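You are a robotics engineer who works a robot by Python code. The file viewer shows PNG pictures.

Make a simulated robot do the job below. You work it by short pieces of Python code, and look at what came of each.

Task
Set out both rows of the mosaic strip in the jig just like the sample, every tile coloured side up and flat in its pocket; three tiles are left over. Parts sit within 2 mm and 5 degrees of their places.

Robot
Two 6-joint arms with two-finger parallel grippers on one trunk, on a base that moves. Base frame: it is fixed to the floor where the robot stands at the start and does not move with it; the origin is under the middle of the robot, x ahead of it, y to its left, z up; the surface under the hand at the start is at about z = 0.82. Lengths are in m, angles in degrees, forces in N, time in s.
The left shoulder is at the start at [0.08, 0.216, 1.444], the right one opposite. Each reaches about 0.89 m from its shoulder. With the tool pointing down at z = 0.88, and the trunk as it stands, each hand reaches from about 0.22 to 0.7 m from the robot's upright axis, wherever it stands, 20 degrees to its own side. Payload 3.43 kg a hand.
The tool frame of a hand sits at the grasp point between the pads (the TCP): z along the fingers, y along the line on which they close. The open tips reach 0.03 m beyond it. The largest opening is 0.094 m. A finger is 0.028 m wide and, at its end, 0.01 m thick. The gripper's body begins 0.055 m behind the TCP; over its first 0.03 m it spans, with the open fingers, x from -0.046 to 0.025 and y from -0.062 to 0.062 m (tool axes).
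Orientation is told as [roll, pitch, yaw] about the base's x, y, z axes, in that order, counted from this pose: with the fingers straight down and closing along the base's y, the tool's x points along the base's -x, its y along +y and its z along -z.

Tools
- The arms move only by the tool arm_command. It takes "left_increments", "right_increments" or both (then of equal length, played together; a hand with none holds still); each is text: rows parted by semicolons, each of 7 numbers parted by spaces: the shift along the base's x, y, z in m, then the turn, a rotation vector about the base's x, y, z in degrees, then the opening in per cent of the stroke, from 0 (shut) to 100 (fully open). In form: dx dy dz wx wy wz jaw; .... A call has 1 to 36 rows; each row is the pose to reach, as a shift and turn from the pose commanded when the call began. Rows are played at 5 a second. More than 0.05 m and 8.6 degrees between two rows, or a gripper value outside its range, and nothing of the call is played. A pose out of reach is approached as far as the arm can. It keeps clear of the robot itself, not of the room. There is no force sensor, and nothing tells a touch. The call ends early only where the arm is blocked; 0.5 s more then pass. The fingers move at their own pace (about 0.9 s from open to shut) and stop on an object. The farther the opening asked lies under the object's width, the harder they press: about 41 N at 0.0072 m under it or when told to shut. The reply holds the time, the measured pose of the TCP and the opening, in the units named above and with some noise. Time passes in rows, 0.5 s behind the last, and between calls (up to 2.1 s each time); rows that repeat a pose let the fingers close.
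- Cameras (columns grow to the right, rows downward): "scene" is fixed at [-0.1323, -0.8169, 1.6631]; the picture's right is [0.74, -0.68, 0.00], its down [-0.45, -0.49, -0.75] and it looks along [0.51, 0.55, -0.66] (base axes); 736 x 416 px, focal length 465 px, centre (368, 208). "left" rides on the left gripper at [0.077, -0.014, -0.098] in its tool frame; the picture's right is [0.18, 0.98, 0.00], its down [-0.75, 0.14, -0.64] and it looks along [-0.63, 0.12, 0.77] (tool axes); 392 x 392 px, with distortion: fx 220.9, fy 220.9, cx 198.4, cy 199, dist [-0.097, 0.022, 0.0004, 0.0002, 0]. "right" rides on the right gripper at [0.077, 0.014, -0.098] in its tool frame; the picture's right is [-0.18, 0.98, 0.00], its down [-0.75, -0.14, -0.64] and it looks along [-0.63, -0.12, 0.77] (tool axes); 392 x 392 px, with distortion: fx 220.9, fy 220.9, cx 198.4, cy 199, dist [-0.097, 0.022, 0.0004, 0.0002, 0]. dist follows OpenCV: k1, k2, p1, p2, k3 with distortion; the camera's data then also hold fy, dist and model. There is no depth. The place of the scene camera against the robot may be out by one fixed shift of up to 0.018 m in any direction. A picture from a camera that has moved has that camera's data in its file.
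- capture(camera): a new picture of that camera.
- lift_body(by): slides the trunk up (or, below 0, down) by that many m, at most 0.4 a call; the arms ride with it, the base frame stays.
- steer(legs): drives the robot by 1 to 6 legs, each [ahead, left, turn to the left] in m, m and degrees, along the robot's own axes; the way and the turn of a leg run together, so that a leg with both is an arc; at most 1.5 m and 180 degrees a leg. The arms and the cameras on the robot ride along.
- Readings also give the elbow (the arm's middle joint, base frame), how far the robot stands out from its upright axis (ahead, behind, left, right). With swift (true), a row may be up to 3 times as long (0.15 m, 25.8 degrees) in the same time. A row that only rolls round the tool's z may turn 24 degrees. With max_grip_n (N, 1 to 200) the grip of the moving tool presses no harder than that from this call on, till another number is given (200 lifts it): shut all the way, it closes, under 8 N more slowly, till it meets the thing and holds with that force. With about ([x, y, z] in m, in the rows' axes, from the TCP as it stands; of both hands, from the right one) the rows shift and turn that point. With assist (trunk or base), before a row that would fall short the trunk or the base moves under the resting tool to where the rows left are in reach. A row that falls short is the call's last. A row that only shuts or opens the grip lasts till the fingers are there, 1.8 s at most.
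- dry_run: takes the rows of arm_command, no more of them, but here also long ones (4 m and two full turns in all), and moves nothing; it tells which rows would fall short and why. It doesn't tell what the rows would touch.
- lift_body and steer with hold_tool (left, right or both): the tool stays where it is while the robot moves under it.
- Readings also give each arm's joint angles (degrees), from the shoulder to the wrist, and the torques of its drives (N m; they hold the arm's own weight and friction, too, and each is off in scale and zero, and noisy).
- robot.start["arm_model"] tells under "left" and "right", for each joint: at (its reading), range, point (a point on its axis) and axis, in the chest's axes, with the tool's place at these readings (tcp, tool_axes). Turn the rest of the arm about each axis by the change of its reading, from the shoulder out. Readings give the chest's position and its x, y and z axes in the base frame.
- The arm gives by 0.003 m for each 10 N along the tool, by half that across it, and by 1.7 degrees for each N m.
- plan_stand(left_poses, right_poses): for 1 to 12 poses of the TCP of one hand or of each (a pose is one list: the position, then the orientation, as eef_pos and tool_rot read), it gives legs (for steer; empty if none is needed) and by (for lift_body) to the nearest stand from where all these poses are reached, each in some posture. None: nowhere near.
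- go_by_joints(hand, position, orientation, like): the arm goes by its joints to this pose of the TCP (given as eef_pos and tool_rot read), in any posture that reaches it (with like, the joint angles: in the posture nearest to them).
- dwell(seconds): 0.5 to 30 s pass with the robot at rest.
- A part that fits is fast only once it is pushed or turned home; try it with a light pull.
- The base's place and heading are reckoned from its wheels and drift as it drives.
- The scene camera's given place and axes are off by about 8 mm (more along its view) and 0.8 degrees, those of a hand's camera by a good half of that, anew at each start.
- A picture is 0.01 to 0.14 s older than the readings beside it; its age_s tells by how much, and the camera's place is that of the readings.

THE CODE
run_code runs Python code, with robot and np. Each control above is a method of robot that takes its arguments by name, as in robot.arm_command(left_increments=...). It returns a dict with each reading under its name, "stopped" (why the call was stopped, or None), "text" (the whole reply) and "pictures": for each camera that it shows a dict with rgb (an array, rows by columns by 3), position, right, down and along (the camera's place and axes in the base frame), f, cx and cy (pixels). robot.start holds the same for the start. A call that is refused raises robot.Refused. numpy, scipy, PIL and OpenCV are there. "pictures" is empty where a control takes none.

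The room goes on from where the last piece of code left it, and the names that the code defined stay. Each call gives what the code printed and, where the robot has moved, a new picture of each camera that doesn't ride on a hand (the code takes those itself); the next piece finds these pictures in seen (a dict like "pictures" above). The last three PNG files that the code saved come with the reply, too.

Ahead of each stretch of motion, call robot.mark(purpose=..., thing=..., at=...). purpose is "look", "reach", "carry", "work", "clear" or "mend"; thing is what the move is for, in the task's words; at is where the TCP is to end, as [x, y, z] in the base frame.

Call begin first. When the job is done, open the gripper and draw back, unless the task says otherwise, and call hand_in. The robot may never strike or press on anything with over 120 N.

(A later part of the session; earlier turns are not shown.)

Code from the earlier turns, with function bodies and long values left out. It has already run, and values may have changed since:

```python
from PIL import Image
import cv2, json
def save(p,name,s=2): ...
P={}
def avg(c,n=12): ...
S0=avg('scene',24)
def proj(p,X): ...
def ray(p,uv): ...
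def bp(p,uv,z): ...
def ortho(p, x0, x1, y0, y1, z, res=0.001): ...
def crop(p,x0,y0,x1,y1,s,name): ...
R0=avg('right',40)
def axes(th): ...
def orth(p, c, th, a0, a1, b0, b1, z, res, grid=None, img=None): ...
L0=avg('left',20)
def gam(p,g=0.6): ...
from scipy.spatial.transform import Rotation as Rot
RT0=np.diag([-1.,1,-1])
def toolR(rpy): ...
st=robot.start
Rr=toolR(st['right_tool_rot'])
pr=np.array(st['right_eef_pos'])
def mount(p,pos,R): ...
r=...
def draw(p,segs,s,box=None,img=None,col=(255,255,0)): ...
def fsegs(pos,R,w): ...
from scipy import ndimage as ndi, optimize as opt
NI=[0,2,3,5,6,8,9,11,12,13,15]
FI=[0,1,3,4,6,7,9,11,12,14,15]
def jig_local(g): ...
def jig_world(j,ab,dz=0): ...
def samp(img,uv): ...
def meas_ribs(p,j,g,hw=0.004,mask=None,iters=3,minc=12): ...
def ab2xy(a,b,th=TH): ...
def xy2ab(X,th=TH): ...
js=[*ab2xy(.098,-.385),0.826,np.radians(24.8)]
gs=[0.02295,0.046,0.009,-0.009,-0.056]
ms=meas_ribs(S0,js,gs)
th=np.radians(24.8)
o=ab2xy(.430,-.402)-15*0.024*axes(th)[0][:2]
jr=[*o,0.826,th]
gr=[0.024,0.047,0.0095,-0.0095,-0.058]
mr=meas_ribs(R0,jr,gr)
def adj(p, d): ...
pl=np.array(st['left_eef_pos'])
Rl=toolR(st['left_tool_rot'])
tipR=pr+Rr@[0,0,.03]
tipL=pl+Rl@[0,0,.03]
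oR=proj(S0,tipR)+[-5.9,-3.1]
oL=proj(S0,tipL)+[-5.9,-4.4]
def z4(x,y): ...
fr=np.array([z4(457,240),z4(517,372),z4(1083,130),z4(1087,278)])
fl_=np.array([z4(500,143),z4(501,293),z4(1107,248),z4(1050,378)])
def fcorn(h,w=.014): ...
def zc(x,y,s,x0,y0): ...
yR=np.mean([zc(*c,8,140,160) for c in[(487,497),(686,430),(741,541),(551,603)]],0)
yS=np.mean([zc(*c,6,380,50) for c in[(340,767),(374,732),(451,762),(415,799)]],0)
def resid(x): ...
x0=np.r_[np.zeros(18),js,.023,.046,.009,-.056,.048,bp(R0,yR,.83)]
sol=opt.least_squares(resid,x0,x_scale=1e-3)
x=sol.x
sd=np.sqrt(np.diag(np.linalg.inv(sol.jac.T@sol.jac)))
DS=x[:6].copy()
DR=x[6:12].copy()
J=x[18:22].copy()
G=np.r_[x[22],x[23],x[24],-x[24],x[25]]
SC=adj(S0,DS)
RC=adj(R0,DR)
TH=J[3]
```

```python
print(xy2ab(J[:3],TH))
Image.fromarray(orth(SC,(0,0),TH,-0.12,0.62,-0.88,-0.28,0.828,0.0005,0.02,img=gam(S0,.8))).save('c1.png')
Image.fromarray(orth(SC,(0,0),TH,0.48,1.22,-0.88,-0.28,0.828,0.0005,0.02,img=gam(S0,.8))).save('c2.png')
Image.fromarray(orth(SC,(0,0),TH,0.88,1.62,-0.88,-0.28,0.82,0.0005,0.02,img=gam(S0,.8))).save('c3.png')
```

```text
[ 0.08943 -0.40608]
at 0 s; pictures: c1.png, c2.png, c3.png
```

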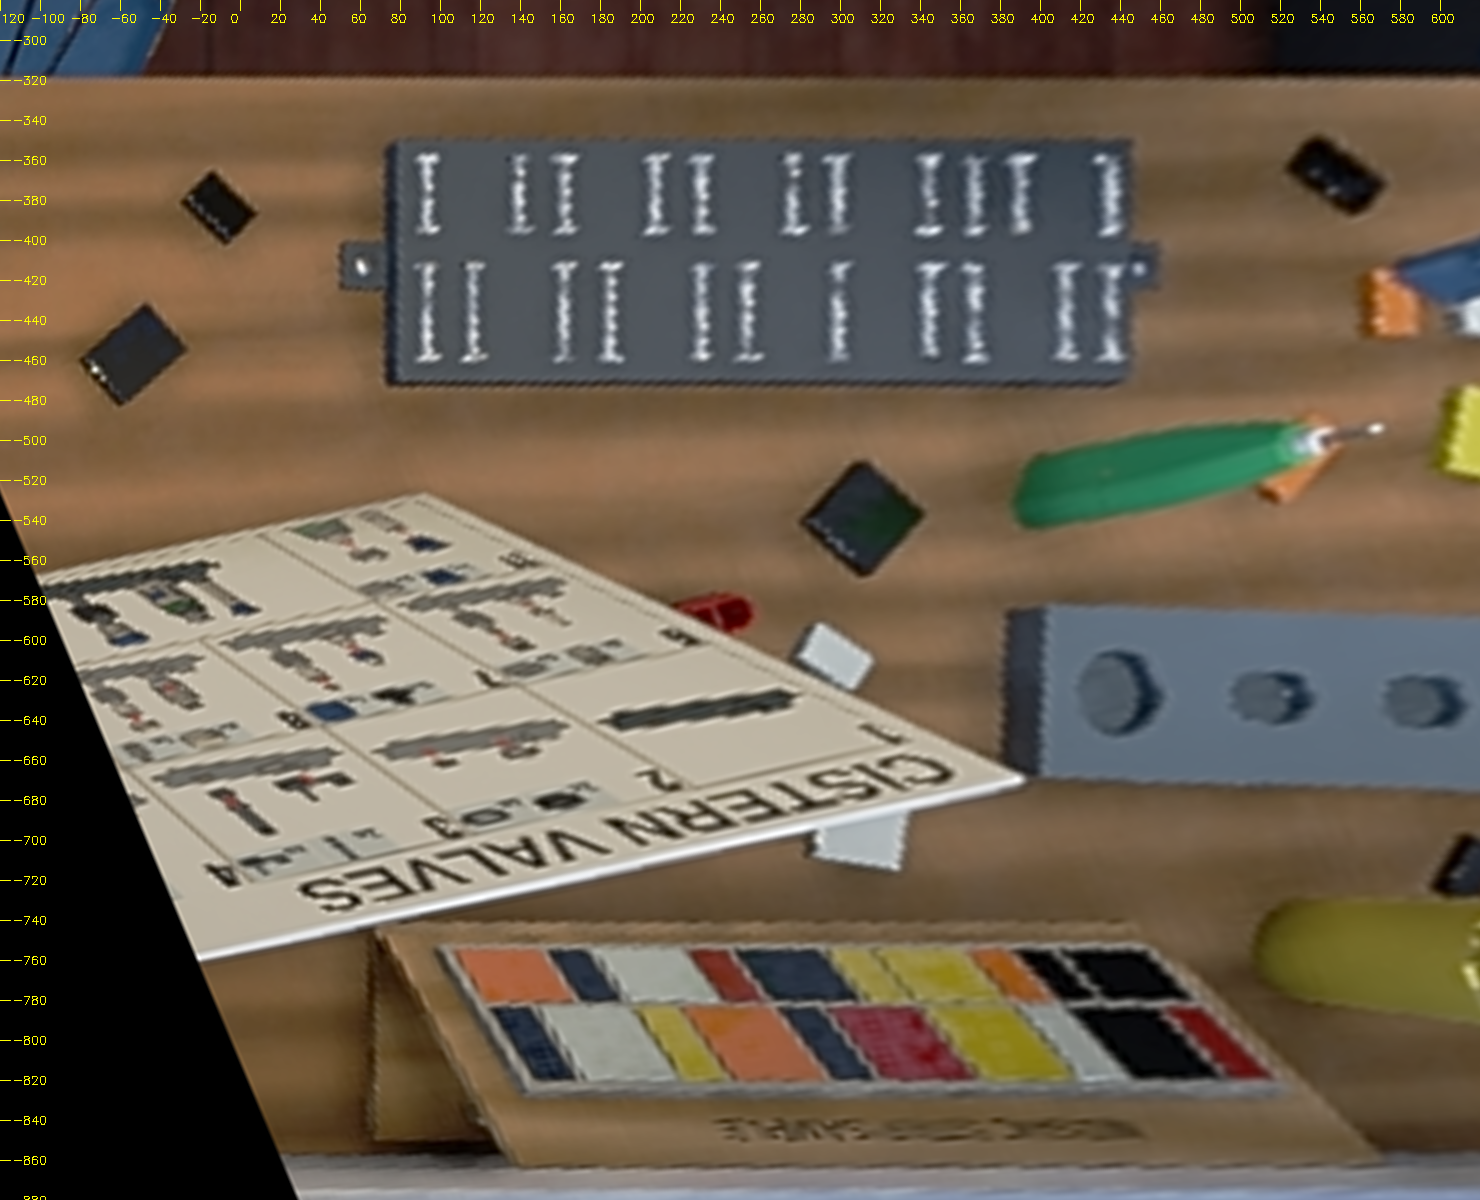

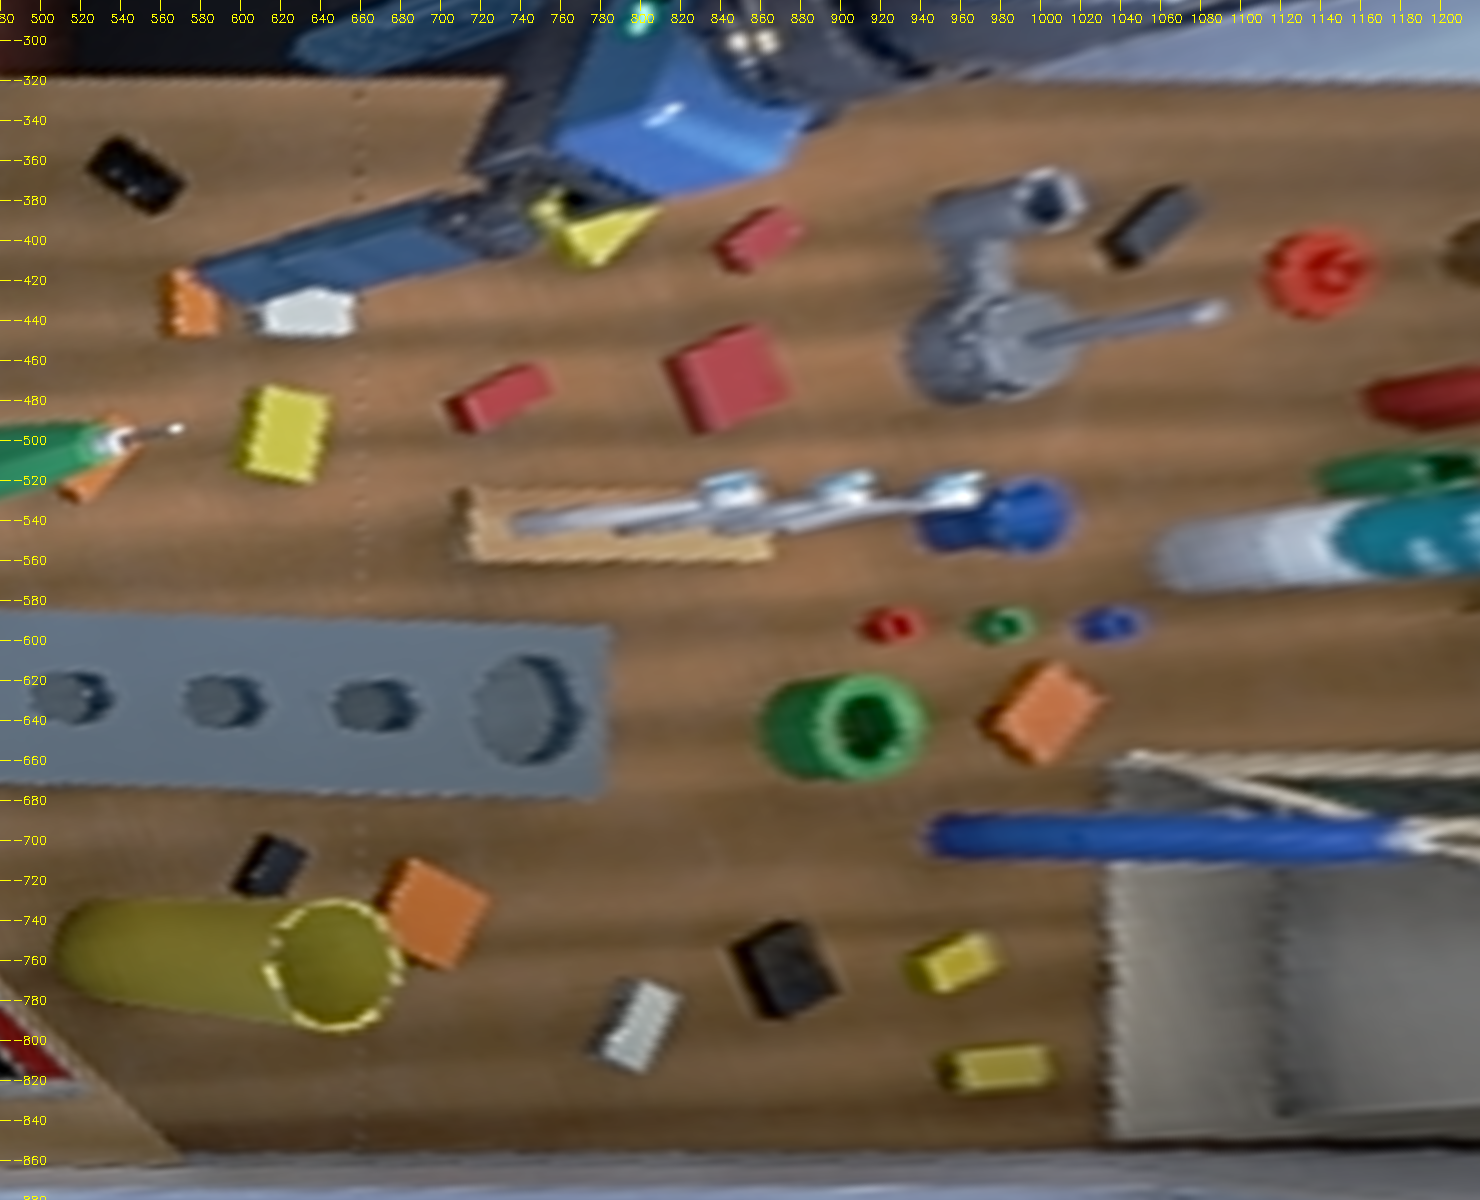

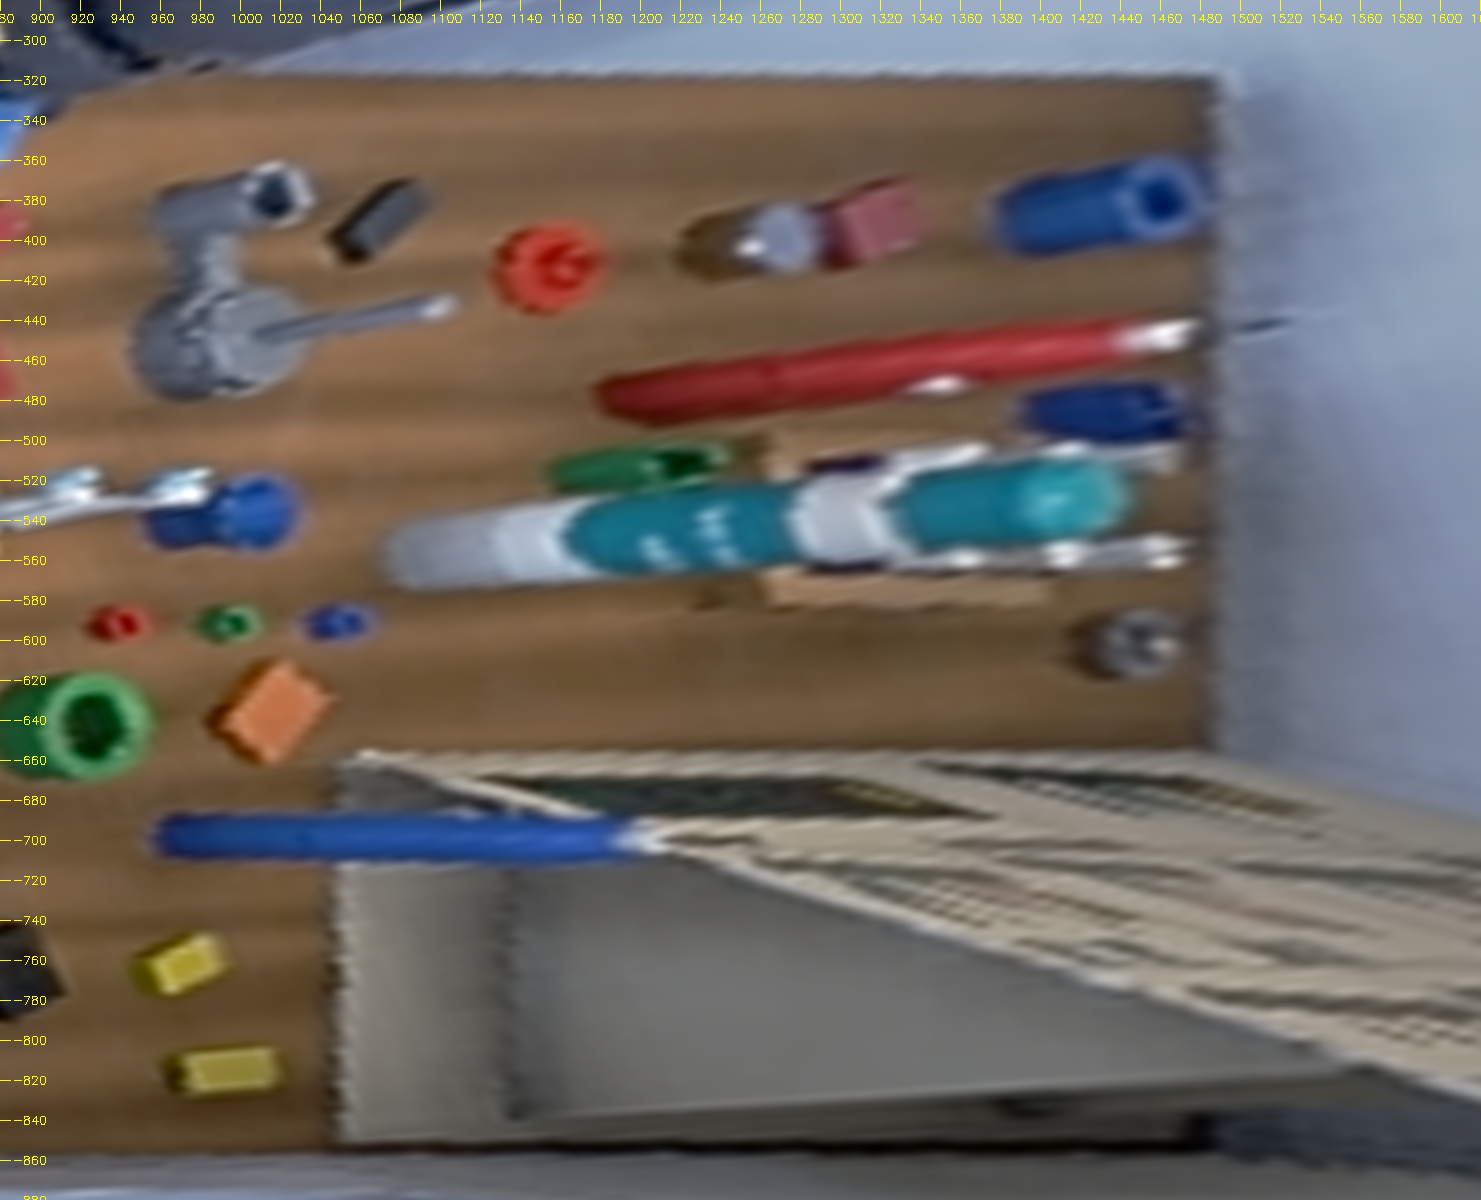

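```python
EA,EB=axes(TH); EZ=np.array([0,0,1.]); BM=np.stack([EA,EB,EZ],1)   # bench->world
def W(a,b,z): return BM@np.array([a,b,z])
print('cam in bench',BM.T@SC['position'])
def plane(p,o,eu,ev,u0,u1,v0,v1,res,grid,img=None):
    U,V=np.meshgrid(np.arange(u0,u1,res),np.arange(v1,v0,-res))
    uv=proj(p,o+U[...,None]*eu+V[...,None]*ev).astype(np.float32)
    im=np.ascontiguousarray(cv2.remap(p['rgb'] if img is None else img,uv[...,0],uv[...,1],cv2.INTER_CUBIC))
    for a in np.arange(np.ceil(u0/grid)*grid,u1,grid):
        u=int(round((a-u0)/res)); cv2.line(im,(u,0),(u,10),(255,255,0),1); cv2.putText(im,'%d'%round(a*1000),(u-10,22),0,0.4,(255,255,0))
    for b in np.arange(np.ceil(v0/grid)*grid,v1,grid):
        v=int(round((v1-b)/res)); cv2.line(im,(0,v),(10,v),(255,255,0),1); cv2.putText(im,'%d'%round(b*1000),(12,v+4),0,0.4,(255,255,0))
    return im
Image.fromarray(plane(SC,W(0,-.857,0),EA,EZ,-0.1,1.6,0.75,1.5,0.0012,0.05,gam(S0))).save('c1.png')
Image.fromarray(plane(SC,W(1.046,0,0),-EB,EZ,0.3,1.0,0.75,1.3,0.0006,0.02,gam(S0))).save('c2.png')
Image.fromarray(gam(S0)[0:200,480:680]).resize((1400,1400),Image.BICUBIC).save('c3.png')
```

```text
cam in bench [-0.45846 -0.68703  1.66134]
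at 0 s; pictures: c1.png, c2.png, c3.png
```

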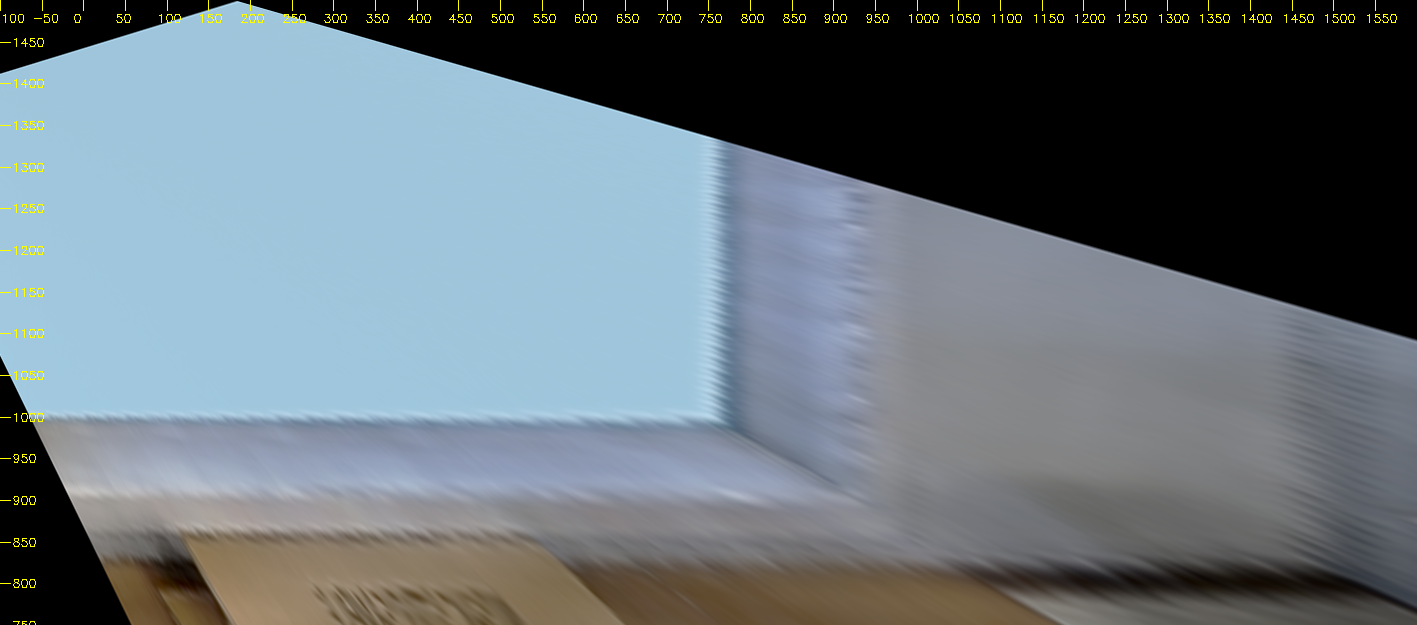

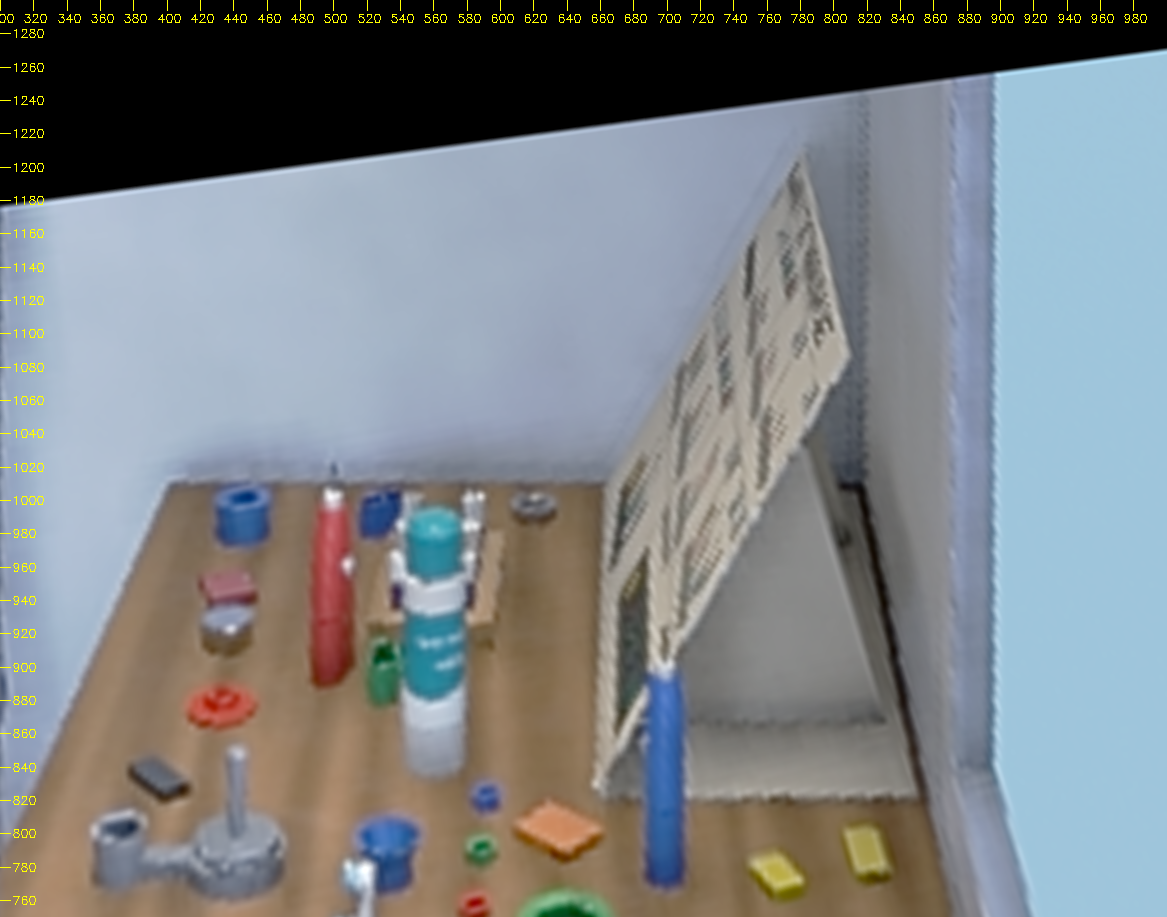

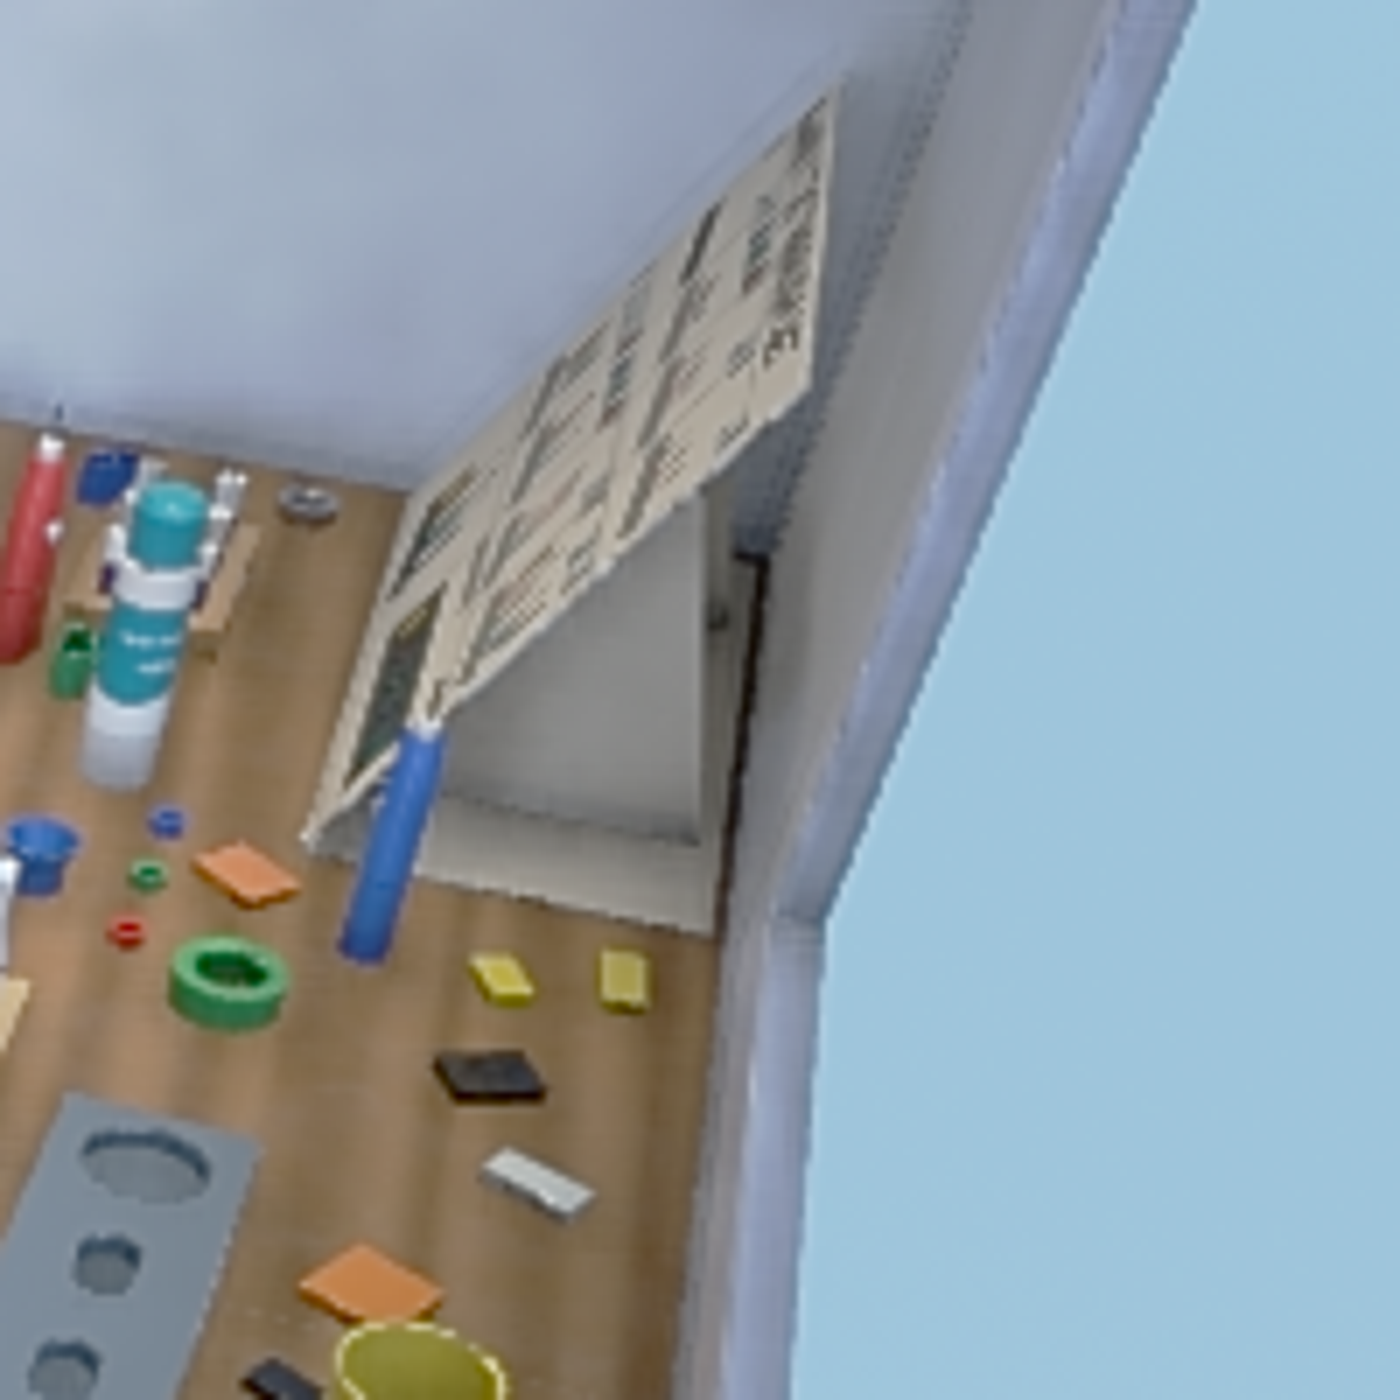

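```python
AM=st['arm_model']
def fk(side,q,chest,Rc):
    m=AM[side]; R=np.eye(3); t=np.zeros(3); pts=[]; axs=[]
    for i in range(7):
        p=np.array(m['point'][i]); a=np.array(m['axis'][i],float)
        pts.append(R@p+t); axs.append(R@a)
        if np.linalg.norm(a)<.5: continue
        Ri=Rot.from_rotvec(a/np.linalg.norm(a)*np.radians(q[i]-m['at'][i])).as_matrix()
        t=t+R@(p-Ri@p); R=R@Ri
    tcp=R@m['tcp']+t; Rt=R@np.array(m['tool_axes']).T
    return chest+Rc@tcp, Rc@Rt, chest+np.array(pts)@Rc.T, np.array(axs)@Rc.T
def ik(side,p,Rt,q0,chest,Rc):
    q=np.array(q0,float); rg=np.array(AM[side]['range']); idx=[0,1,3,4,5,6]
    for it in range(60):
        pp,RR,pts,axs=fk(side,q,chest,Rc)
        e=np.r_[p-pp,0.3*Rot.from_matrix(Rt@RR.T).as_rotvec()]
        if np.linalg.norm(e)<1e-4: break
        Jm=np.array([np.r_[np.cross(axs[i],pp-pts[i]),0.3*axs[i]] for i in idx]).T
        dq=np.linalg.solve(Jm.T@Jm+1e-5*np.eye(6),Jm.T@e); dq*=min(1,.3/np.abs(dq).max())
        q[idx]+=np.degrees(dq); q=np.clip(q,rg[:,0],rg[:,1])
    return q,np.linalg.norm(e),pts
from scipy.spatial import ConvexHull
ZT=0.820
def cyl(a,b,r,h,z0=0):
    def f(P):
        d=np.hypot(P[:,0]-a/1e3,P[:,1]-b/1e3)-r/1e3; e=P[:,2]-ZT-h/1e3
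        return np.where((d>0)&(e>0),np.hypot(d,e),np.maximum(d,e))
    return f
def box(a0,a1,b0,b1,h,h0=-50):
    lo=np.array([a0,b0,h0])/1e3+[0,0,ZT]; hi=np.array([a1,b1,h])/1e3+[0,0,ZT]
    def f(P):
        d=np.maximum(lo-P,P-hi); return np.linalg.norm(np.maximum(d,0),axis=1)+np.minimum(d.max(1),0)
    return f
def hull(v):
    E=ConvexHull(np.array(v)/1e3+[0,0,ZT]).equations
    return lambda P:(P@E[:,:3].T+E[:,3]).max(1)
def tri(obs):
    A=np.zeros((3,3)); b=np.zeros(3)
    for p,uv in obs:
        d=ray(p,uv); d/=np.linalg.norm(d); M=np.eye(3)-np.outer(d,d); A+=M; b+=M@p['position']
    return np.linalg.solve(A,b)
print('green pin',BM.T@tri([(RC,z4(137,402)),(SC,zc(897,20,6,290,185))]),'collar',BM.T@tri([(RC,z4(193,335)),(SC,zc(894,58,6,290,185))]))
OB={'green':cyl(407,-526,16,118),'greenpin':cyl(407,-526,3,144),'blue':cyl(968,-698,13,120),'bluepin':cyl(968,-698,3,144),'red':cyl(1192,-481,14,145),
'spray':cyl(1090,-556,19,150),'cup':cyl(540,-755,31,94),'rack':box(708,862,-562,-524,16),'heads':box(732,858,-552,-530,78),'block':box(383,770,-678,-583,26),
'valve':cyl(975,-452,29,26),'vpin':cyl(975,-452,5,70),'varm':box(955,992,-450,-372,30),'ring':cyl(897,-642,27,20),'funnel':cyl(975,-538,19,24),
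'cap1':cyl(933,-592,10,9),'cap2':cyl(987,-592,10,9),'cap3':cyl(1040,-592,10,9),'disc':cyl(1148,-415,23,14),'steel':cyl(1240,-403,17,20),'gtube':cyl(1170,-515,12,38),
'rack2':box(1228,1385,-587,-498,70),'rtube':cyl(212,-590,11,36),
'board1':hull([(92,-527,0),(-330,-615,0),(132,-715,0),(-290,-805,0),(124,-678,272),(-298,-768,272),(92,-527,8)]),
'board2':hull([(1044,-655,0),(1480,-655,0),(1044,-853,0),(1480,-853,0),(1044,-808,268),(1480,-808,268),(1044,-655,9),(1480,-655,9)]),
'sample':hull([(66,-741,0),(452,-741,0),(66,-853,0),(452,-853,0),(66,-838,108),(452,-838,108),(66,-741,10),(452,-741,10)]),
'wall':box(-1000,2000,-1000,-863,2000),'sill':box(-1000,880,-900,-842,156,100),'jamb':box(825,880,-900,-842,2000,100),'endwall':box(1490,2000,-1000,1000,2000,-900),'lwall':box(-1000,2000,510,900,2000,-900)}
def bpts(x0,x1,y0,y1,z0,z1,s=.006):
    g=[np.linspace(a,b,max(2,int(np.ceil((b-a)/s))+1)) for a,b in((x0,x1),(y0,y1),(z0,z1))]
    X=np.stack(np.meshgrid(*g,indexing='ij'),-1); m=np.ones(X.shape[:3],bool); m[1:-1,1:-1,1:-1]=False
    return X[m]
def hand_parts(w,cy=0.014):
    H={}
    H['finger']=(np.concatenate([bpts(-.014,.014,*sorted([s*w/2,s*(w/2+.012)]),.008,.03) for s in(-1,1)]+[bpts(-.015,.015,*sorted([s*w/2,s*(w/2+.019)]),-.055,.008) for s in(-1,1)]),0)
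    H['body']=(bpts(-.025,.025,-.052,.052,-.105,-.055),0)
    H['back']=(bpts(-.046,-.025,-.035,.035,-.105,-.055),0)
    H['cam']=(np.concatenate([bpts(.062,.098,cy-.016,cy+.016,-.125,-.088),bpts(.03,.07,cy-.012,cy+.012,-.135,-.11)]),0)
    H['wrist']=(np.array([[0,0,z] for z in np.linspace(-.125,-.205,9)]),.042)
    return H
_hp={}
def clearance(pB,RB,w,pts=None,skip=(),cy=.014):
    key=(round(w,3),cy)
    if key not in _hp: _hp[key]=hand_parts(*key)
    parts={k:(pB+v@RB.T,r) for k,(v,r) in _hp[key].items()}
    if pts is not None:
        parts['fore']=(np.linspace(pts[3],pts[5],12),.05); parts['upper']=(np.linspace(pts[1],pts[3],10),.065)
    out=[]
    for n,f in OB.items():
        if n in skip: continue
        for k,(v,r) in parts.items(): out.append((f(v).min()-r,n,k))
    out.sort(); return out
def RB_(yaw,lean=0,roll=0):
    # bench-frame tool rotation; lean>0 tips the wrist toward the camera side
    return Rot.from_euler('z',yaw,degrees=True).as_matrix()@RT0@Rot.from_euler('y',-lean,degrees=True).as_matrix()@Rot.from_euler('x',roll,degrees=True).as_matrix()
SZ={'Sn':(.032,.020),'Bn':(.032,.043),'Sf':(.043,.020),'Bf':(.043,.043)}  # (across strip, along strip)
# centre a,b ; direction (deg, bench) of the tile's across-strip side
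TL={1:('black','Sf',547,-367,-35),2:('orange','Sn',575,-431,90),3:('white','Bf',636,-427,88),4:('yellow','Bn',623,-497,-9),5:('orange','Sf',530,-508,47),6:('red','Sf',732,-479,28),7:('yellow','Bf',782,-385,35),
8:('red','Bf',846,-470,25),9:('red','Sn',861,-399,30),10:('black','Sf',1058,-393,42),11:('orange','Bn',1003,-636,135),12:('yellow','Sn',960,-761,22),13:('yellow','Sf',983,-814,2),14:('black','Bn',874,-765,25),
15:('white','Sf',801,-793,62),16:('orange','Bf',698,-737,65),17:('black','Sn',616,-713,60),18:('white','Bn',309,-697,80),19:('white','Sn',297,-608,-35),20:('black','Bf',311,-539,47),21:('black','Sn',-11,-383,-42),22:('black','Bn',-53,-457,130),23:('red','Bn',1298,-388,20)}
def pocket(n):
    I=NI if n[0]=='N' else FI; i=int(n[1]); a=(I[i]+I[i+1])/2*G[0]; b=(G[1]+G[2])/2 if n[0]=='N' else (G[3]+G[4])/2
    return np.array([a,b])
JAB=xy2ab(J[:3],TH)
RcB=BM.T; q0=st['right_joint angles']
for cz in (1.444,1.38,1.34):
  print(cz)
  for name,(a,b),yaw in [(k,np.array(TL[k][2:4])/1e3,None) for k in(1,2,18,20,21,22)]+[(n,JAB+pocket(n),0) for n in('F0','N1','N2','N8','N9','F8')]:
    yaws=[0] if yaw==0 else [(TL[name][4]-90+180*i+180)%360-180 for i in(0,1)]
    for y in yaws:
        s=''
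        for z in(.853,.90):
            q,e,pts=ik('right',np.array([a,b,z]),RB_(y),q0,np.array([0,0,cz]),RcB)
            c=clearance(np.array([a,b,z]),RB_(y),.06,pts)[0]
            s+=' | %s e%.3f %s %.0f %s'%(q.round(0)[[0,1,3,5,6]],e,c[1],c[0]*1e3,c[2])
        print(' ',name,y,s)
```

```text
green pin [ 0.40685 -0.52412  0.95843] collar [ 0.40713 -0.52475  0.93808]
1.444
  1 -125  | [-11.  46.  23. -69. 111.] e0.015 green 149 back | [-11.  44.  33. -77. 111.] e0.000 green 150 back
  1 55  | [-11.  55.   2. -57. -69.] e0.015 green 97 cam | [-11.  44.  33. -77. -69.] e0.000 green 109 cam
  2 0  | [ -6.  53.  12. -64. -19.] e0.057 green 100 cam | [ -6.  56.  12. -67. -19.] e0.034 green 112 cam
  2 -180  | [ -6.  57.   2. -59. 161.] e0.053 heads 100 cam | [ -6.  53.  19. -72. 161.] e0.031 block 113 finger
  18 -10  | [ 30.  57.   2. -55. -45.] e0.005 sample 0 finger | [ 30.  40.  40. -81. -45.] e0.000 sample 28 finger
  18 170  | [ 30.  57.   2. -55. 135.] e0.005 sample 0 finger | [ 30.  40.  40. -81. 135.] e0.000 sample 28 finger
  20 -43  | [ 19.  16.  72. -88.  -0.] e0.000 green 27 back | [ 19.  15.  81. -97.  -0.] e0.000 green 32 back
  20 137  | [  19.   16.   72.  -88. -172.] e0.043 green 27 body | [  19.   15.   81.  -97. -172.] e0.043 green 32 body
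  21 -132  | [ 63. -32. 118. -86.  45.] e0.000 board1 114 finger | [ 63. -33. 127. -94.  45.] e0.000 board1 125 finger
  21 48  | [  63.  -32.  118.  -86. -135.] e0.000 board1 114 finger | [  63.  -33.  127.  -94. -135.] e0.000 board1 125 finger
  22 40  | [  74.  -20.  111.  -91. -139.] e0.000 board1 51 finger | [  74.  -20.  119.  -99. -139.] e0.000 board1 69 finger
  22 -140  | [ 74. -20. 111. -91.  41.] e0.000 board1 51 finger | [ 74. -20. 119. -99.  41.] e0.000 board1 69 finger
  F0 0  | [ 36. -18. 109. -91. -60.] e0.000 board1 38 finger | [  36.  -18.  118. -100.  -60.] e0.000 board1 57 finger
  N1 0  | [ 18. -21. 111. -90. -42.] e0.000 board1 84 finger | [ 18. -21. 120. -99. -42.] e0.000 board1 98 finger
  N2 0  | [ 12. -17. 108. -92. -37.] e0.000 board1 92 finger | [  12.  -17.  117. -100.  -37.] e0.000 board1 97 finger
  N8 0  | [ -4.  10.  80. -90. -21.] e0.000 green 79 body | [ -4.  10.  89. -99. -21.] e0.000 green 81 body
  N9 0  | [ -5.  16.  72. -88. -19.] e0.000 green 79 body | [ -5.  15.  82. -97. -19.] e0.000 green 80 body
  F8 0  | [  3.  16.  72. -88. -27.] e0.000 green 20 body | [  3.  16.  81. -97. -27.] e0.000 green 24 finger
1.38
  1 -125  | [-11.  42.  40. -82. 111.] e0.000 green 149 back | [-11.  40.  52. -93. 111.] e0.000 green 150 back
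  1 55  | [-11.  42.  40. -82. -69.] e0.000 green 97 cam | [-11.  40.  52. -93. -69.] e0.000 green 109 cam
  2 0  | [ -6.  57.  12. -69. -19.] e0.026 green 100 cam | [ -6.  60.  13. -73. -19.] e0.000 green 112 cam
  2 -180  | [ -6.  51.  25. -76. 161.] e0.021 heads 100 cam | [ -6.  60.  12. -73. 161.] e0.000 block 113 finger
  18 -10  | [ 30.  39.  46. -85. -45.] e0.000 sample 0 finger | [ 30.  38.  57. -95. -45.] e0.000 sample 28 finger
  18 170  | [ 30.  39.  46. -85. 135.] e0.000 sample 0 finger | [ 30.  38.  57. -95. 135.] e0.000 sample 28 finger
  20 -43  | [  19.   16.   84. -100.   -0.] e0.000 green 27 back | [  19.   16.   91. -108.   -0.] e0.000 green 32 back
  20 137  | [  19.   16.   84. -100. -172.] e0.043 green 27 body | [  19.   16.   91. -108. -172.] e0.043 green 32 body
  21 -132  | [ 63. -33. 130. -97.  45.] e0.000 board1 114 finger | [  63.  -32.  138. -106.   45.] e0.000 board1 125 finger
  21 48  | [  63.  -33.  130.  -97. -135.] e0.000 board1 114 finger | [  63.  -32.  138. -106. -135.] e0.000 board1 125 finger
  22 40  | [  74.  -20.  122. -102. -139.] e0.000 board1 51 finger | [  74.  -18.  130. -111. -139.] e0.000 board1 69 finger
  22 -140  | [  74.  -20.  122. -102.   41.] e0.000 board1 51 finger | [  74.  -18.  130. -111.   41.] e0.000 board1 69 finger
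  F0 0  | [  36.  -18.  121. -103.  -60.] e0.000 board1 38 finger | [  36.  -17.  128. -112.  -60.] e0.000 board1 57 finger
  N1 0  | [  18.  -21.  123. -102.  -42.] e0.000 board1 84 finger | [  18.  -20.  131. -111.  -42.] e0.000 board1 98 finger
  N2 0  | [  12.  -17.  120. -103.  -37.] e0.000 board1 92 finger | [  12.  -15.  127. -112.  -37.] e0.000 board1 97 finger
  N8 0  | [  -4.   10.   92. -102.  -21.] e0.000 green 79 body | [  -4.   11.   99. -110.  -21.] e0.000 green 81 body
  N9 0  | [  -5.   15.   85. -100.  -19.] e0.000 green 79 body | [  -5.   16.   92. -108.  -19.] e0.000 green 80 body
  F8 0  | [   3.   16.   84. -100.  -27.] e0.000 green 20 body | [   3.   17.   91. -108.  -27.] e0.000 green 24 finger
1.34
  1 -125  | [-11.  40.  51. -91. 111.] e0.000 green 149 back | [ -11.   40.   60. -100.  111.] e0.000 green 150 back
  1 55  | [-11.  40.  51. -91. -69.] e0.000 green 97 cam | [ -11.   40.   60. -100.  -69.] e0.000 green 109 cam
  2 0  | [ -6.  60.  11. -72. -19.] e0.042 green 100 cam | [ -6.  52.  36. -89. -19.] e0.000 green 112 cam
  2 -180  | [ -6.  60.  13. -72. 161.] e0.007 heads 100 cam | [ -6.  52.  36. -89. 161.] e0.000 block 113 finger
  18 -10  | [ 30.  38.  55. -93. -45.] e0.000 sample 0 finger | [  30.   38.   64. -102.  -45.] e0.000 sample 28 finger
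  18 170  | [ 30.  38.  55. -93. 135.] e0.000 sample 0 finger | [  30.   38.   64. -102.  135.] e0.000 sample 28 finger
  20 -43  | [  19.   16.   90. -107.   -0.] e0.000 green 27 back | [  19.   18.   96. -114.   -0.] e0.000 green 32 back
  20 137  | [  19.   16.   90. -107. -172.] e0.043 green 27 body | [  19.   18.   96. -114. -172.] e0.043 green 32 body
  21 -132  | [  63.  -32.  137. -105.   45.] e0.000 board1 114 finger | [  63.  -30.  144. -114.   45.] e0.000 board1 125 finger
  21 48  | [  63.  -32.  137. -105. -135.] e0.000 board1 114 finger | [  63.  -30.  144. -114. -135.] e0.000 board1 125 finger
  22 40  | [  74.  -19.  128. -110. -139.] e0.000 board1 51 finger | [  74.  -16.  135. -115. -139.] e0.028 board1 69 finger
  22 -140  | [  74.  -19.  128. -110.   41.] e0.000 board1 51 finger | [  74.  -16.  135. -115.   41.] e0.028 board1 69 finger
  F0 0  | [  36.  -17.  127. -110.  -60.] e0.000 board1 38 finger | [  36.  -14.  134. -115.  -60.] e0.031 board1 57 finger
  N1 0  | [  18.  -20.  129. -109.  -42.] e0.000 board1 84 finger | [  18.  -17.  137. -115.  -42.] e0.026 board1 98 finger
  N2 0  | [  12.  -16.  126. -111.  -37.] e0.000 board1 92 finger | [  12.  -13.  133. -115.  -37.] e0.032 board1 97 finger
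  N8 0  | [  -4.   11.   98. -109.  -21.] e0.000 green 79 body | [  -4.   13.  104. -115.  -21.] e0.011 green 81 body
  N9 0  | [  -5.   16.   91. -107.  -19.] e0.000 green 79 body | [  -5.   18.   97. -115.  -19.] e0.000 green 80 body
  F8 0  | [   3.   16.   90. -107.  -27.] e0.000 green 20 body | [   3.   18.   96. -114.  -27.] e0.000 green 24 finger
at 0 s; pictures: none, as the robot has not moved
```

```python
OB['green']=cyl(407,-524.5,16,118); OB['greenpin']=cyl(407,-524.5,3,141)
cy_,sy_=np.cos(np.radians(10.56)),np.sin(np.radians(10.56)); c4,s4=np.cos(np.radians(40)),np.sin(np.radians(40))
MM=np.array([[-sy_,cy_,0],[-c4*cy_,-c4*sy_,-s4],[-s4*cy_,-s4*sy_,c4]]).T; MP=np.array([.0776,.0145,-.0985])
class S_: pass
S=S_(); S.r=st; S.org=np.zeros(3); S.BM=BM.copy(); S.stand=0; S.jaw=100
def toB(X): return (np.asarray(X)-S.org)@S.BM
def toW(X): return np.asarray(X)@S.BM.T+S.org
def camtool(p):
    M=np.stack([p['right'],p['down'],p['along']],1); U,_,Vt=np.linalg.svd(M); R=U@Vt@MM.T
    return p['position']-R@MP,R
VIEWS=[]
def look(n=8,tag=''):
    p=avg('right',n); p['tag']=tag; p['stand']=S.stand; p['r']={k:v for k,v in S.r.items() if k not in('pictures','text','arm_model')}
    p['tp'],p['tR']=camtool(p); VIEWS.append(p); return p
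R0['tag']='start'; R0['stand']=0; R0['tp'],R0['tR']=camtool(R0); R0['r']={k:v for k,v in st.items() if k not in('pictures','text','arm_model')}; VIEWS.append(R0)
def show(r):
    print('t',r['clock'],'stopped',r['stopped'],'posB',toB(r['right_eef_pos']).round(4),'rot',r['right_tool_rot'],'open',r['right_opening'],'q',r['right_joint angles'],'tq',r['right_joint torques'],'chest',r['chest position'])
pB=toB(pr)-[0,0,.06]; print(clearance(pB,BM.T@Rr,.094)[:3])
robot.mark(purpose='reach',thing='long black tile',at=list(toW([.547,-.367,.853])))
S.r=robot.lift_body(by=-0.06); show(S.r); print(S.r['text'])
v=look(16,'low'); print(v['tp'],v['r']['right_eef_pos'])
save(v,'c1.png',3)
```

```text
[(np.float64(0.03713508582191688), 'green', 'finger'), (np.float64(0.05013508582191688), 'greenpin', 'finger'), (np.float64(0.06412547346738375), 'green', 'body')]
t 1.3 stopped None posB [ 0.4543 -0.4155  0.9224] rot [0.0, 0.1, 0.0] open 0.094 q [-3.3, 25.9, 0.0, 80.5, 0.0, -106.4, 3.3] tq [0.11, 17.23, 0.42, 7.51, -0.01, -0.03, -0.08] chest [-0.0001, -0.0001, 1.3841]
clock: 1.3
left_eef_pos: [0.5673, 0.2268, 0.9443]
left_tool_rot: [0.0, 0.0, 0.0]
left_opening: 0.094
left_joint angles: [1.2, 23.6, 0.0, 88.1, 0.0, -111.7, -1.2]
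left_joint torques: [0.59, 15.79, -0.19, 6.64, -0.1, 0.05, -0.04]
left_elbow: [0.2616, 0.2164, 1.0686]
right_eef_pos: [0.5866, -0.1869, 0.9224]
right_tool_rot: [0.0, 0.1, 0.0]
right_opening: 0.094
right_joint angles: [-3.3, 25.9, 0.0, 80.5, 0.0, -106.4, 3.3]
right_joint torques: [0.11, 17.23, 0.42, 7.51, -0.01, -0.03, -0.08]
right_elbow: [0.2687, -0.2055, 1.0735]
trunk travel left (down, up): [-0.715, 0.125]
robot x, y, heading: [-0.002, 0.0018, 0.2]
stands out: [0.632, 0.332, 0.305, 0.304]
chest position: [-0.0001, -0.0001, 1.3841]
chest axes: [[1.0, 0.0, -0.0003], [0.0, 1.0, 0.0], [0.0003, 0.0, 1.0]]
[ 0.58573 -0.18828  0.92267] [0.5866, -0.1869, 0.9224]
at 1 s; pictures: scene, c1.png
```

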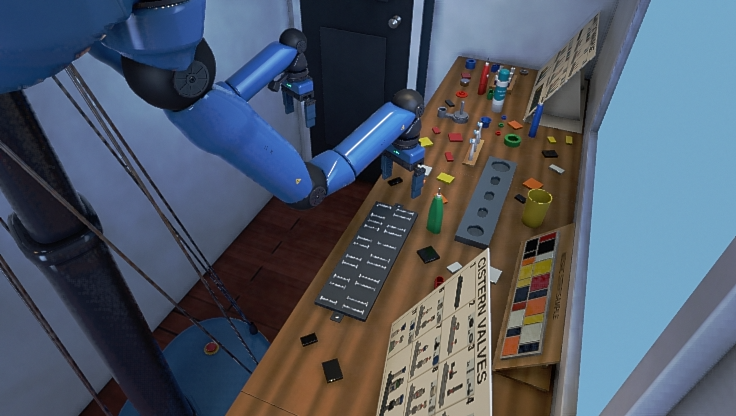

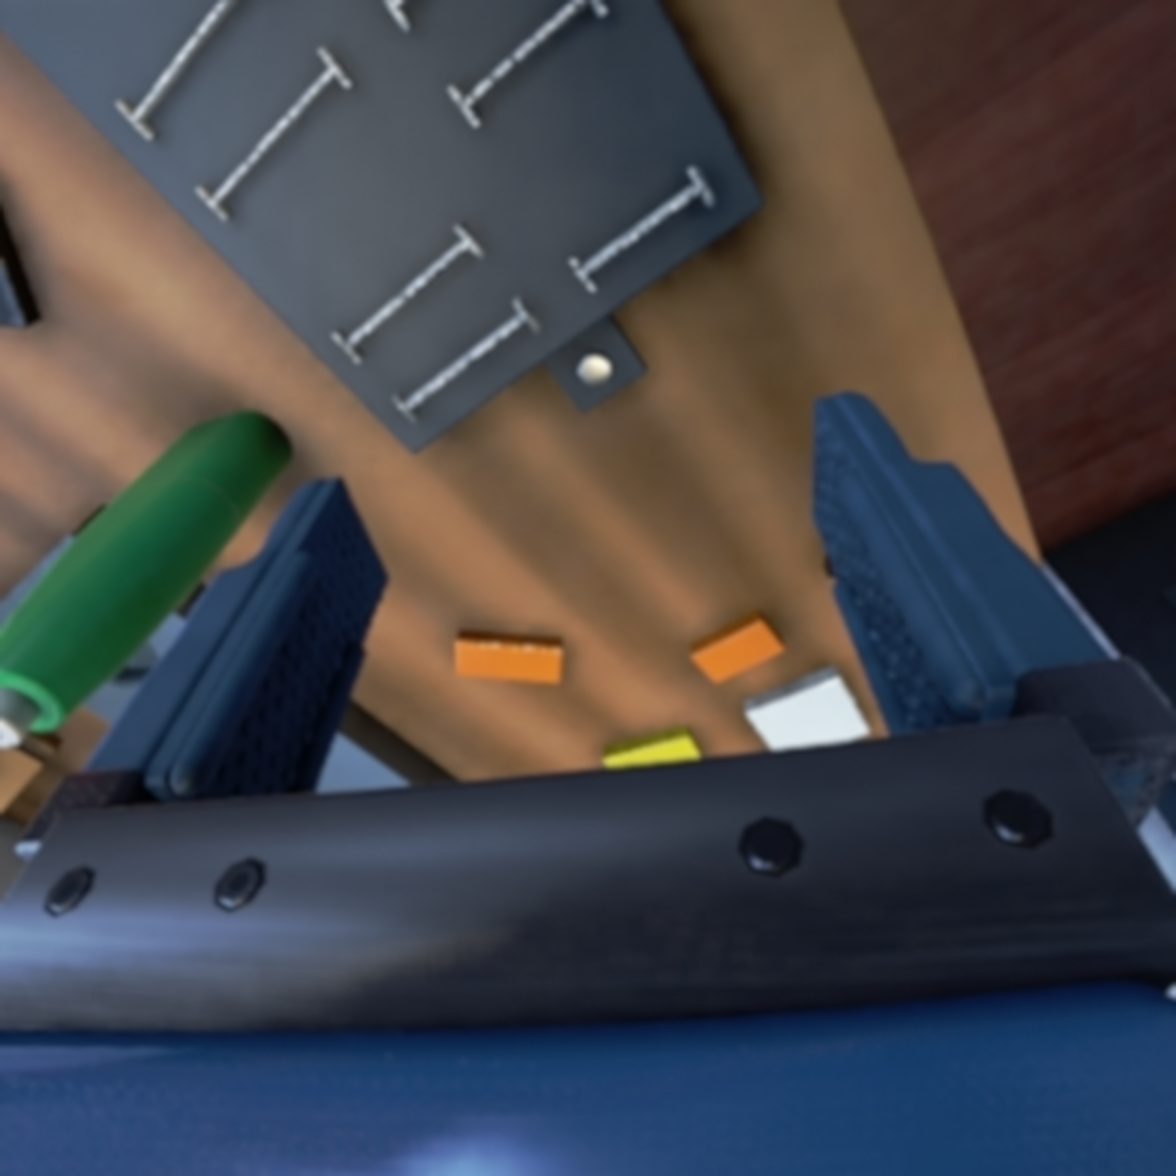

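```python
print(R0['position'],v['position'],R0['tp'],v['tp'],R0['along'],v['along'])
def smooth_path(wps,blend,vmax=.042,wmax=8.2,acc=.012,v0=.004,v1=.003):
    # wps rows: a,b,z,yaw,lean,jaw(mm)
    wps=np.array(wps,float); n=len(wps)
    def ln(d): return np.maximum(np.linalg.norm(d[...,:3],axis=-1),np.hypot(d[...,3],d[...,4])/wmax*vmax)
    pts=[wps[0]]
    for i in range(1,n-1):
        d0=wps[i-1]-wps[i]; d1=wps[i+1]-wps[i]; b=blend[i-1] if np.ndim(blend) else blend
        b0,b1=(b if np.ndim(b) else (b,b))
        f0=min(b0/max(ln(d0),1e-9),1 if i==1 else .5); f1=min(b1/max(ln(d1),1e-9),1 if i==n-2 else .5)
        A=wps[i]+f0*d0; B=wps[i]+f1*d1
        pts+=list(np.linspace(pts[-1],A,20)[1:])
        t=np.linspace(0,1,20)[1:,None]; pts+=list((1-t)**2*A+2*t*(1-t)*wps[i]+t*t*B)
    pts+=list(np.linspace(pts[-1],wps[-1],40)[1:]); pts=np.array(pts)
    s=np.r_[0,np.cumsum(ln(np.diff(pts,axis=0))+1e-9)]; Ls=s[-1]
    sg=np.linspace(0,Ls,600); vv=np.minimum(vmax,np.minimum(np.sqrt(v0**2+2*acc*sg),np.sqrt(v1**2+2*acc*(Ls-sg))))
    T=np.r_[0,np.cumsum(np.diff(sg)/(0.5*(vv[1:]+vv[:-1])))]; N=max(1,int(np.ceil(T[-1])))
    si=np.interp(np.arange(1,N+1)*T[-1]/N,T,sg)
    return np.stack([np.interp(si,s,pts[:,k]) for k in range(6)],1)
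def chestB(r=None):
    r=r or S.r; return toB(r['chest position']), S.BM.T@np.array(r['chest axes']).T
def check(rows,skip=(),start=None,quiet=False,chest=None,q=None):
    ch,Rc=chest or chestB(); q=np.array(S.r['right_joint angles'] if q is None else q,float); worst={}; emax=0; Q=[]
    prev=S.cmd if start is None else start
    for i,w in enumerate(rows):
        for u in (0.5*(prev+w),w):
            R=RB_(u[3],u[4]); q,e,pts=ik('right',u[:3],R,q,ch,Rc); emax=max(emax,e); Q.append(q)
            for c,n,k in clearance(u[:3],R,max(u[5],20)/1e3,pts,skip)[:4]:
                if n not in worst or c<worst[n][0]: worst[n]=(c,k,i)
        prev=w
    Q=np.array(Q); ws=sorted(worst.items(),key=lambda t:t[1][0])[:4]
    if not quiet: print(len(rows),'rows ik %.4f'%emax,'qmin',Q.min(0).round()[[0,1,3,4,5,6]],'qmax',Q.max(0).round()[[0,1,3,4,5,6]],[(n,round(c[0]*1e3),c[1],c[2]) for n,c in ws])
    return emax,ws[0][1][0],q
def rows_text(rows):
    R0_=S.BM@RB_(S.cmd[3],S.cmd[4]); out=[]
    for w in rows:
        d=S.BM@(w[:3]-S.cmd[:3]); rv=np.degrees(Rot.from_matrix(S.BM@RB_(w[3],w[4])@R0_.T).as_rotvec())
        out.append('%.5f %.5f %.5f %.3f %.3f %.3f %.2f'%(*d,*rv,np.clip(w[5]/94*100,0,100)))
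    return '; '.join(out)
LOG=[]
def play(rows,minc=.008,skip=(),**kw):
    rows=np.array(rows); e,c,_=check(rows,skip)
    assert e<.002 and c>minc,('unsafe',e,c)
    r=robot.arm_command(right_increments=rows_text(rows),**kw); S.r=r; S.cmd=rows[-1].copy()
    LOG.append((S.cmd.copy(),{k:v for k,v in r.items() if k not in('pictures',)}))
    print('  t',r['clock'],'stop',r['stopped'],'err mm',((toB(r['right_eef_pos'])-S.cmd[:3])*1e3).round(1),'rot',r['right_tool_rot'],'open',r['right_opening'],'chest z',r['chest position'][2],'tq',r['right_joint torques'])
    if r['stopped']: print(r['text']); raise RuntimeError('stopped')
    return r
def camerr(v):
    Rb=S.BM.T@v['tR']; return ((toB(v['tp'])-S.cmd[:3])*1e3).round(2), np.degrees(Rot.from_matrix(Rb@RB_(S.cmd[3],S.cmd[4]).T).as_rotvec()).round(2)
S.cmd=np.r_[toB(v['tp']),-np.degrees(TH),0,94]
rows=smooth_path([S.cmd,[.540,-.369,.905,50,0,64],[.547,-.367,.878,55,0,62]],.03)
print(robot.dry_run(right_increments=rows_text(rows))['text'])
play(rows)
v=look(16,'hover1'); print(camerr(v)); save(v,'c1.png',3)
```

```text
[ 0.5088 -0.1719  1.0805] [ 0.5082 -0.1736  1.0212] [ 0.58618 -0.18634  0.98182] [ 0.58573 -0.18828  0.92267] [ 0.6302 -0.1173 -0.7675] [ 0.6313 -0.1192 -0.7663]
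every row is in reach
13 rows ik 0.0001 qmin [ -11.   26.   46.   -0. -106.  -69.] qmax [ -3.  41.  80.  -0. -87.   2.] [('green', 37, 'finger', 0), ('greenpin', 50, 'finger', 0)]
  t 4.8 stop None err mm [ 2.   2.  -0.9] rot [0.0, 0.0, 79.9] open 0.0621 chest z 1.3841 tq [0.05, 20.84, 0.58, 7.54, 0.01, -0.11, -0.03]
(array([ 1.  ,  1.87, -1.56]), array([-0.02,  0.04,  0.04]))
at 5 s; pictures: scene, c1.png
```

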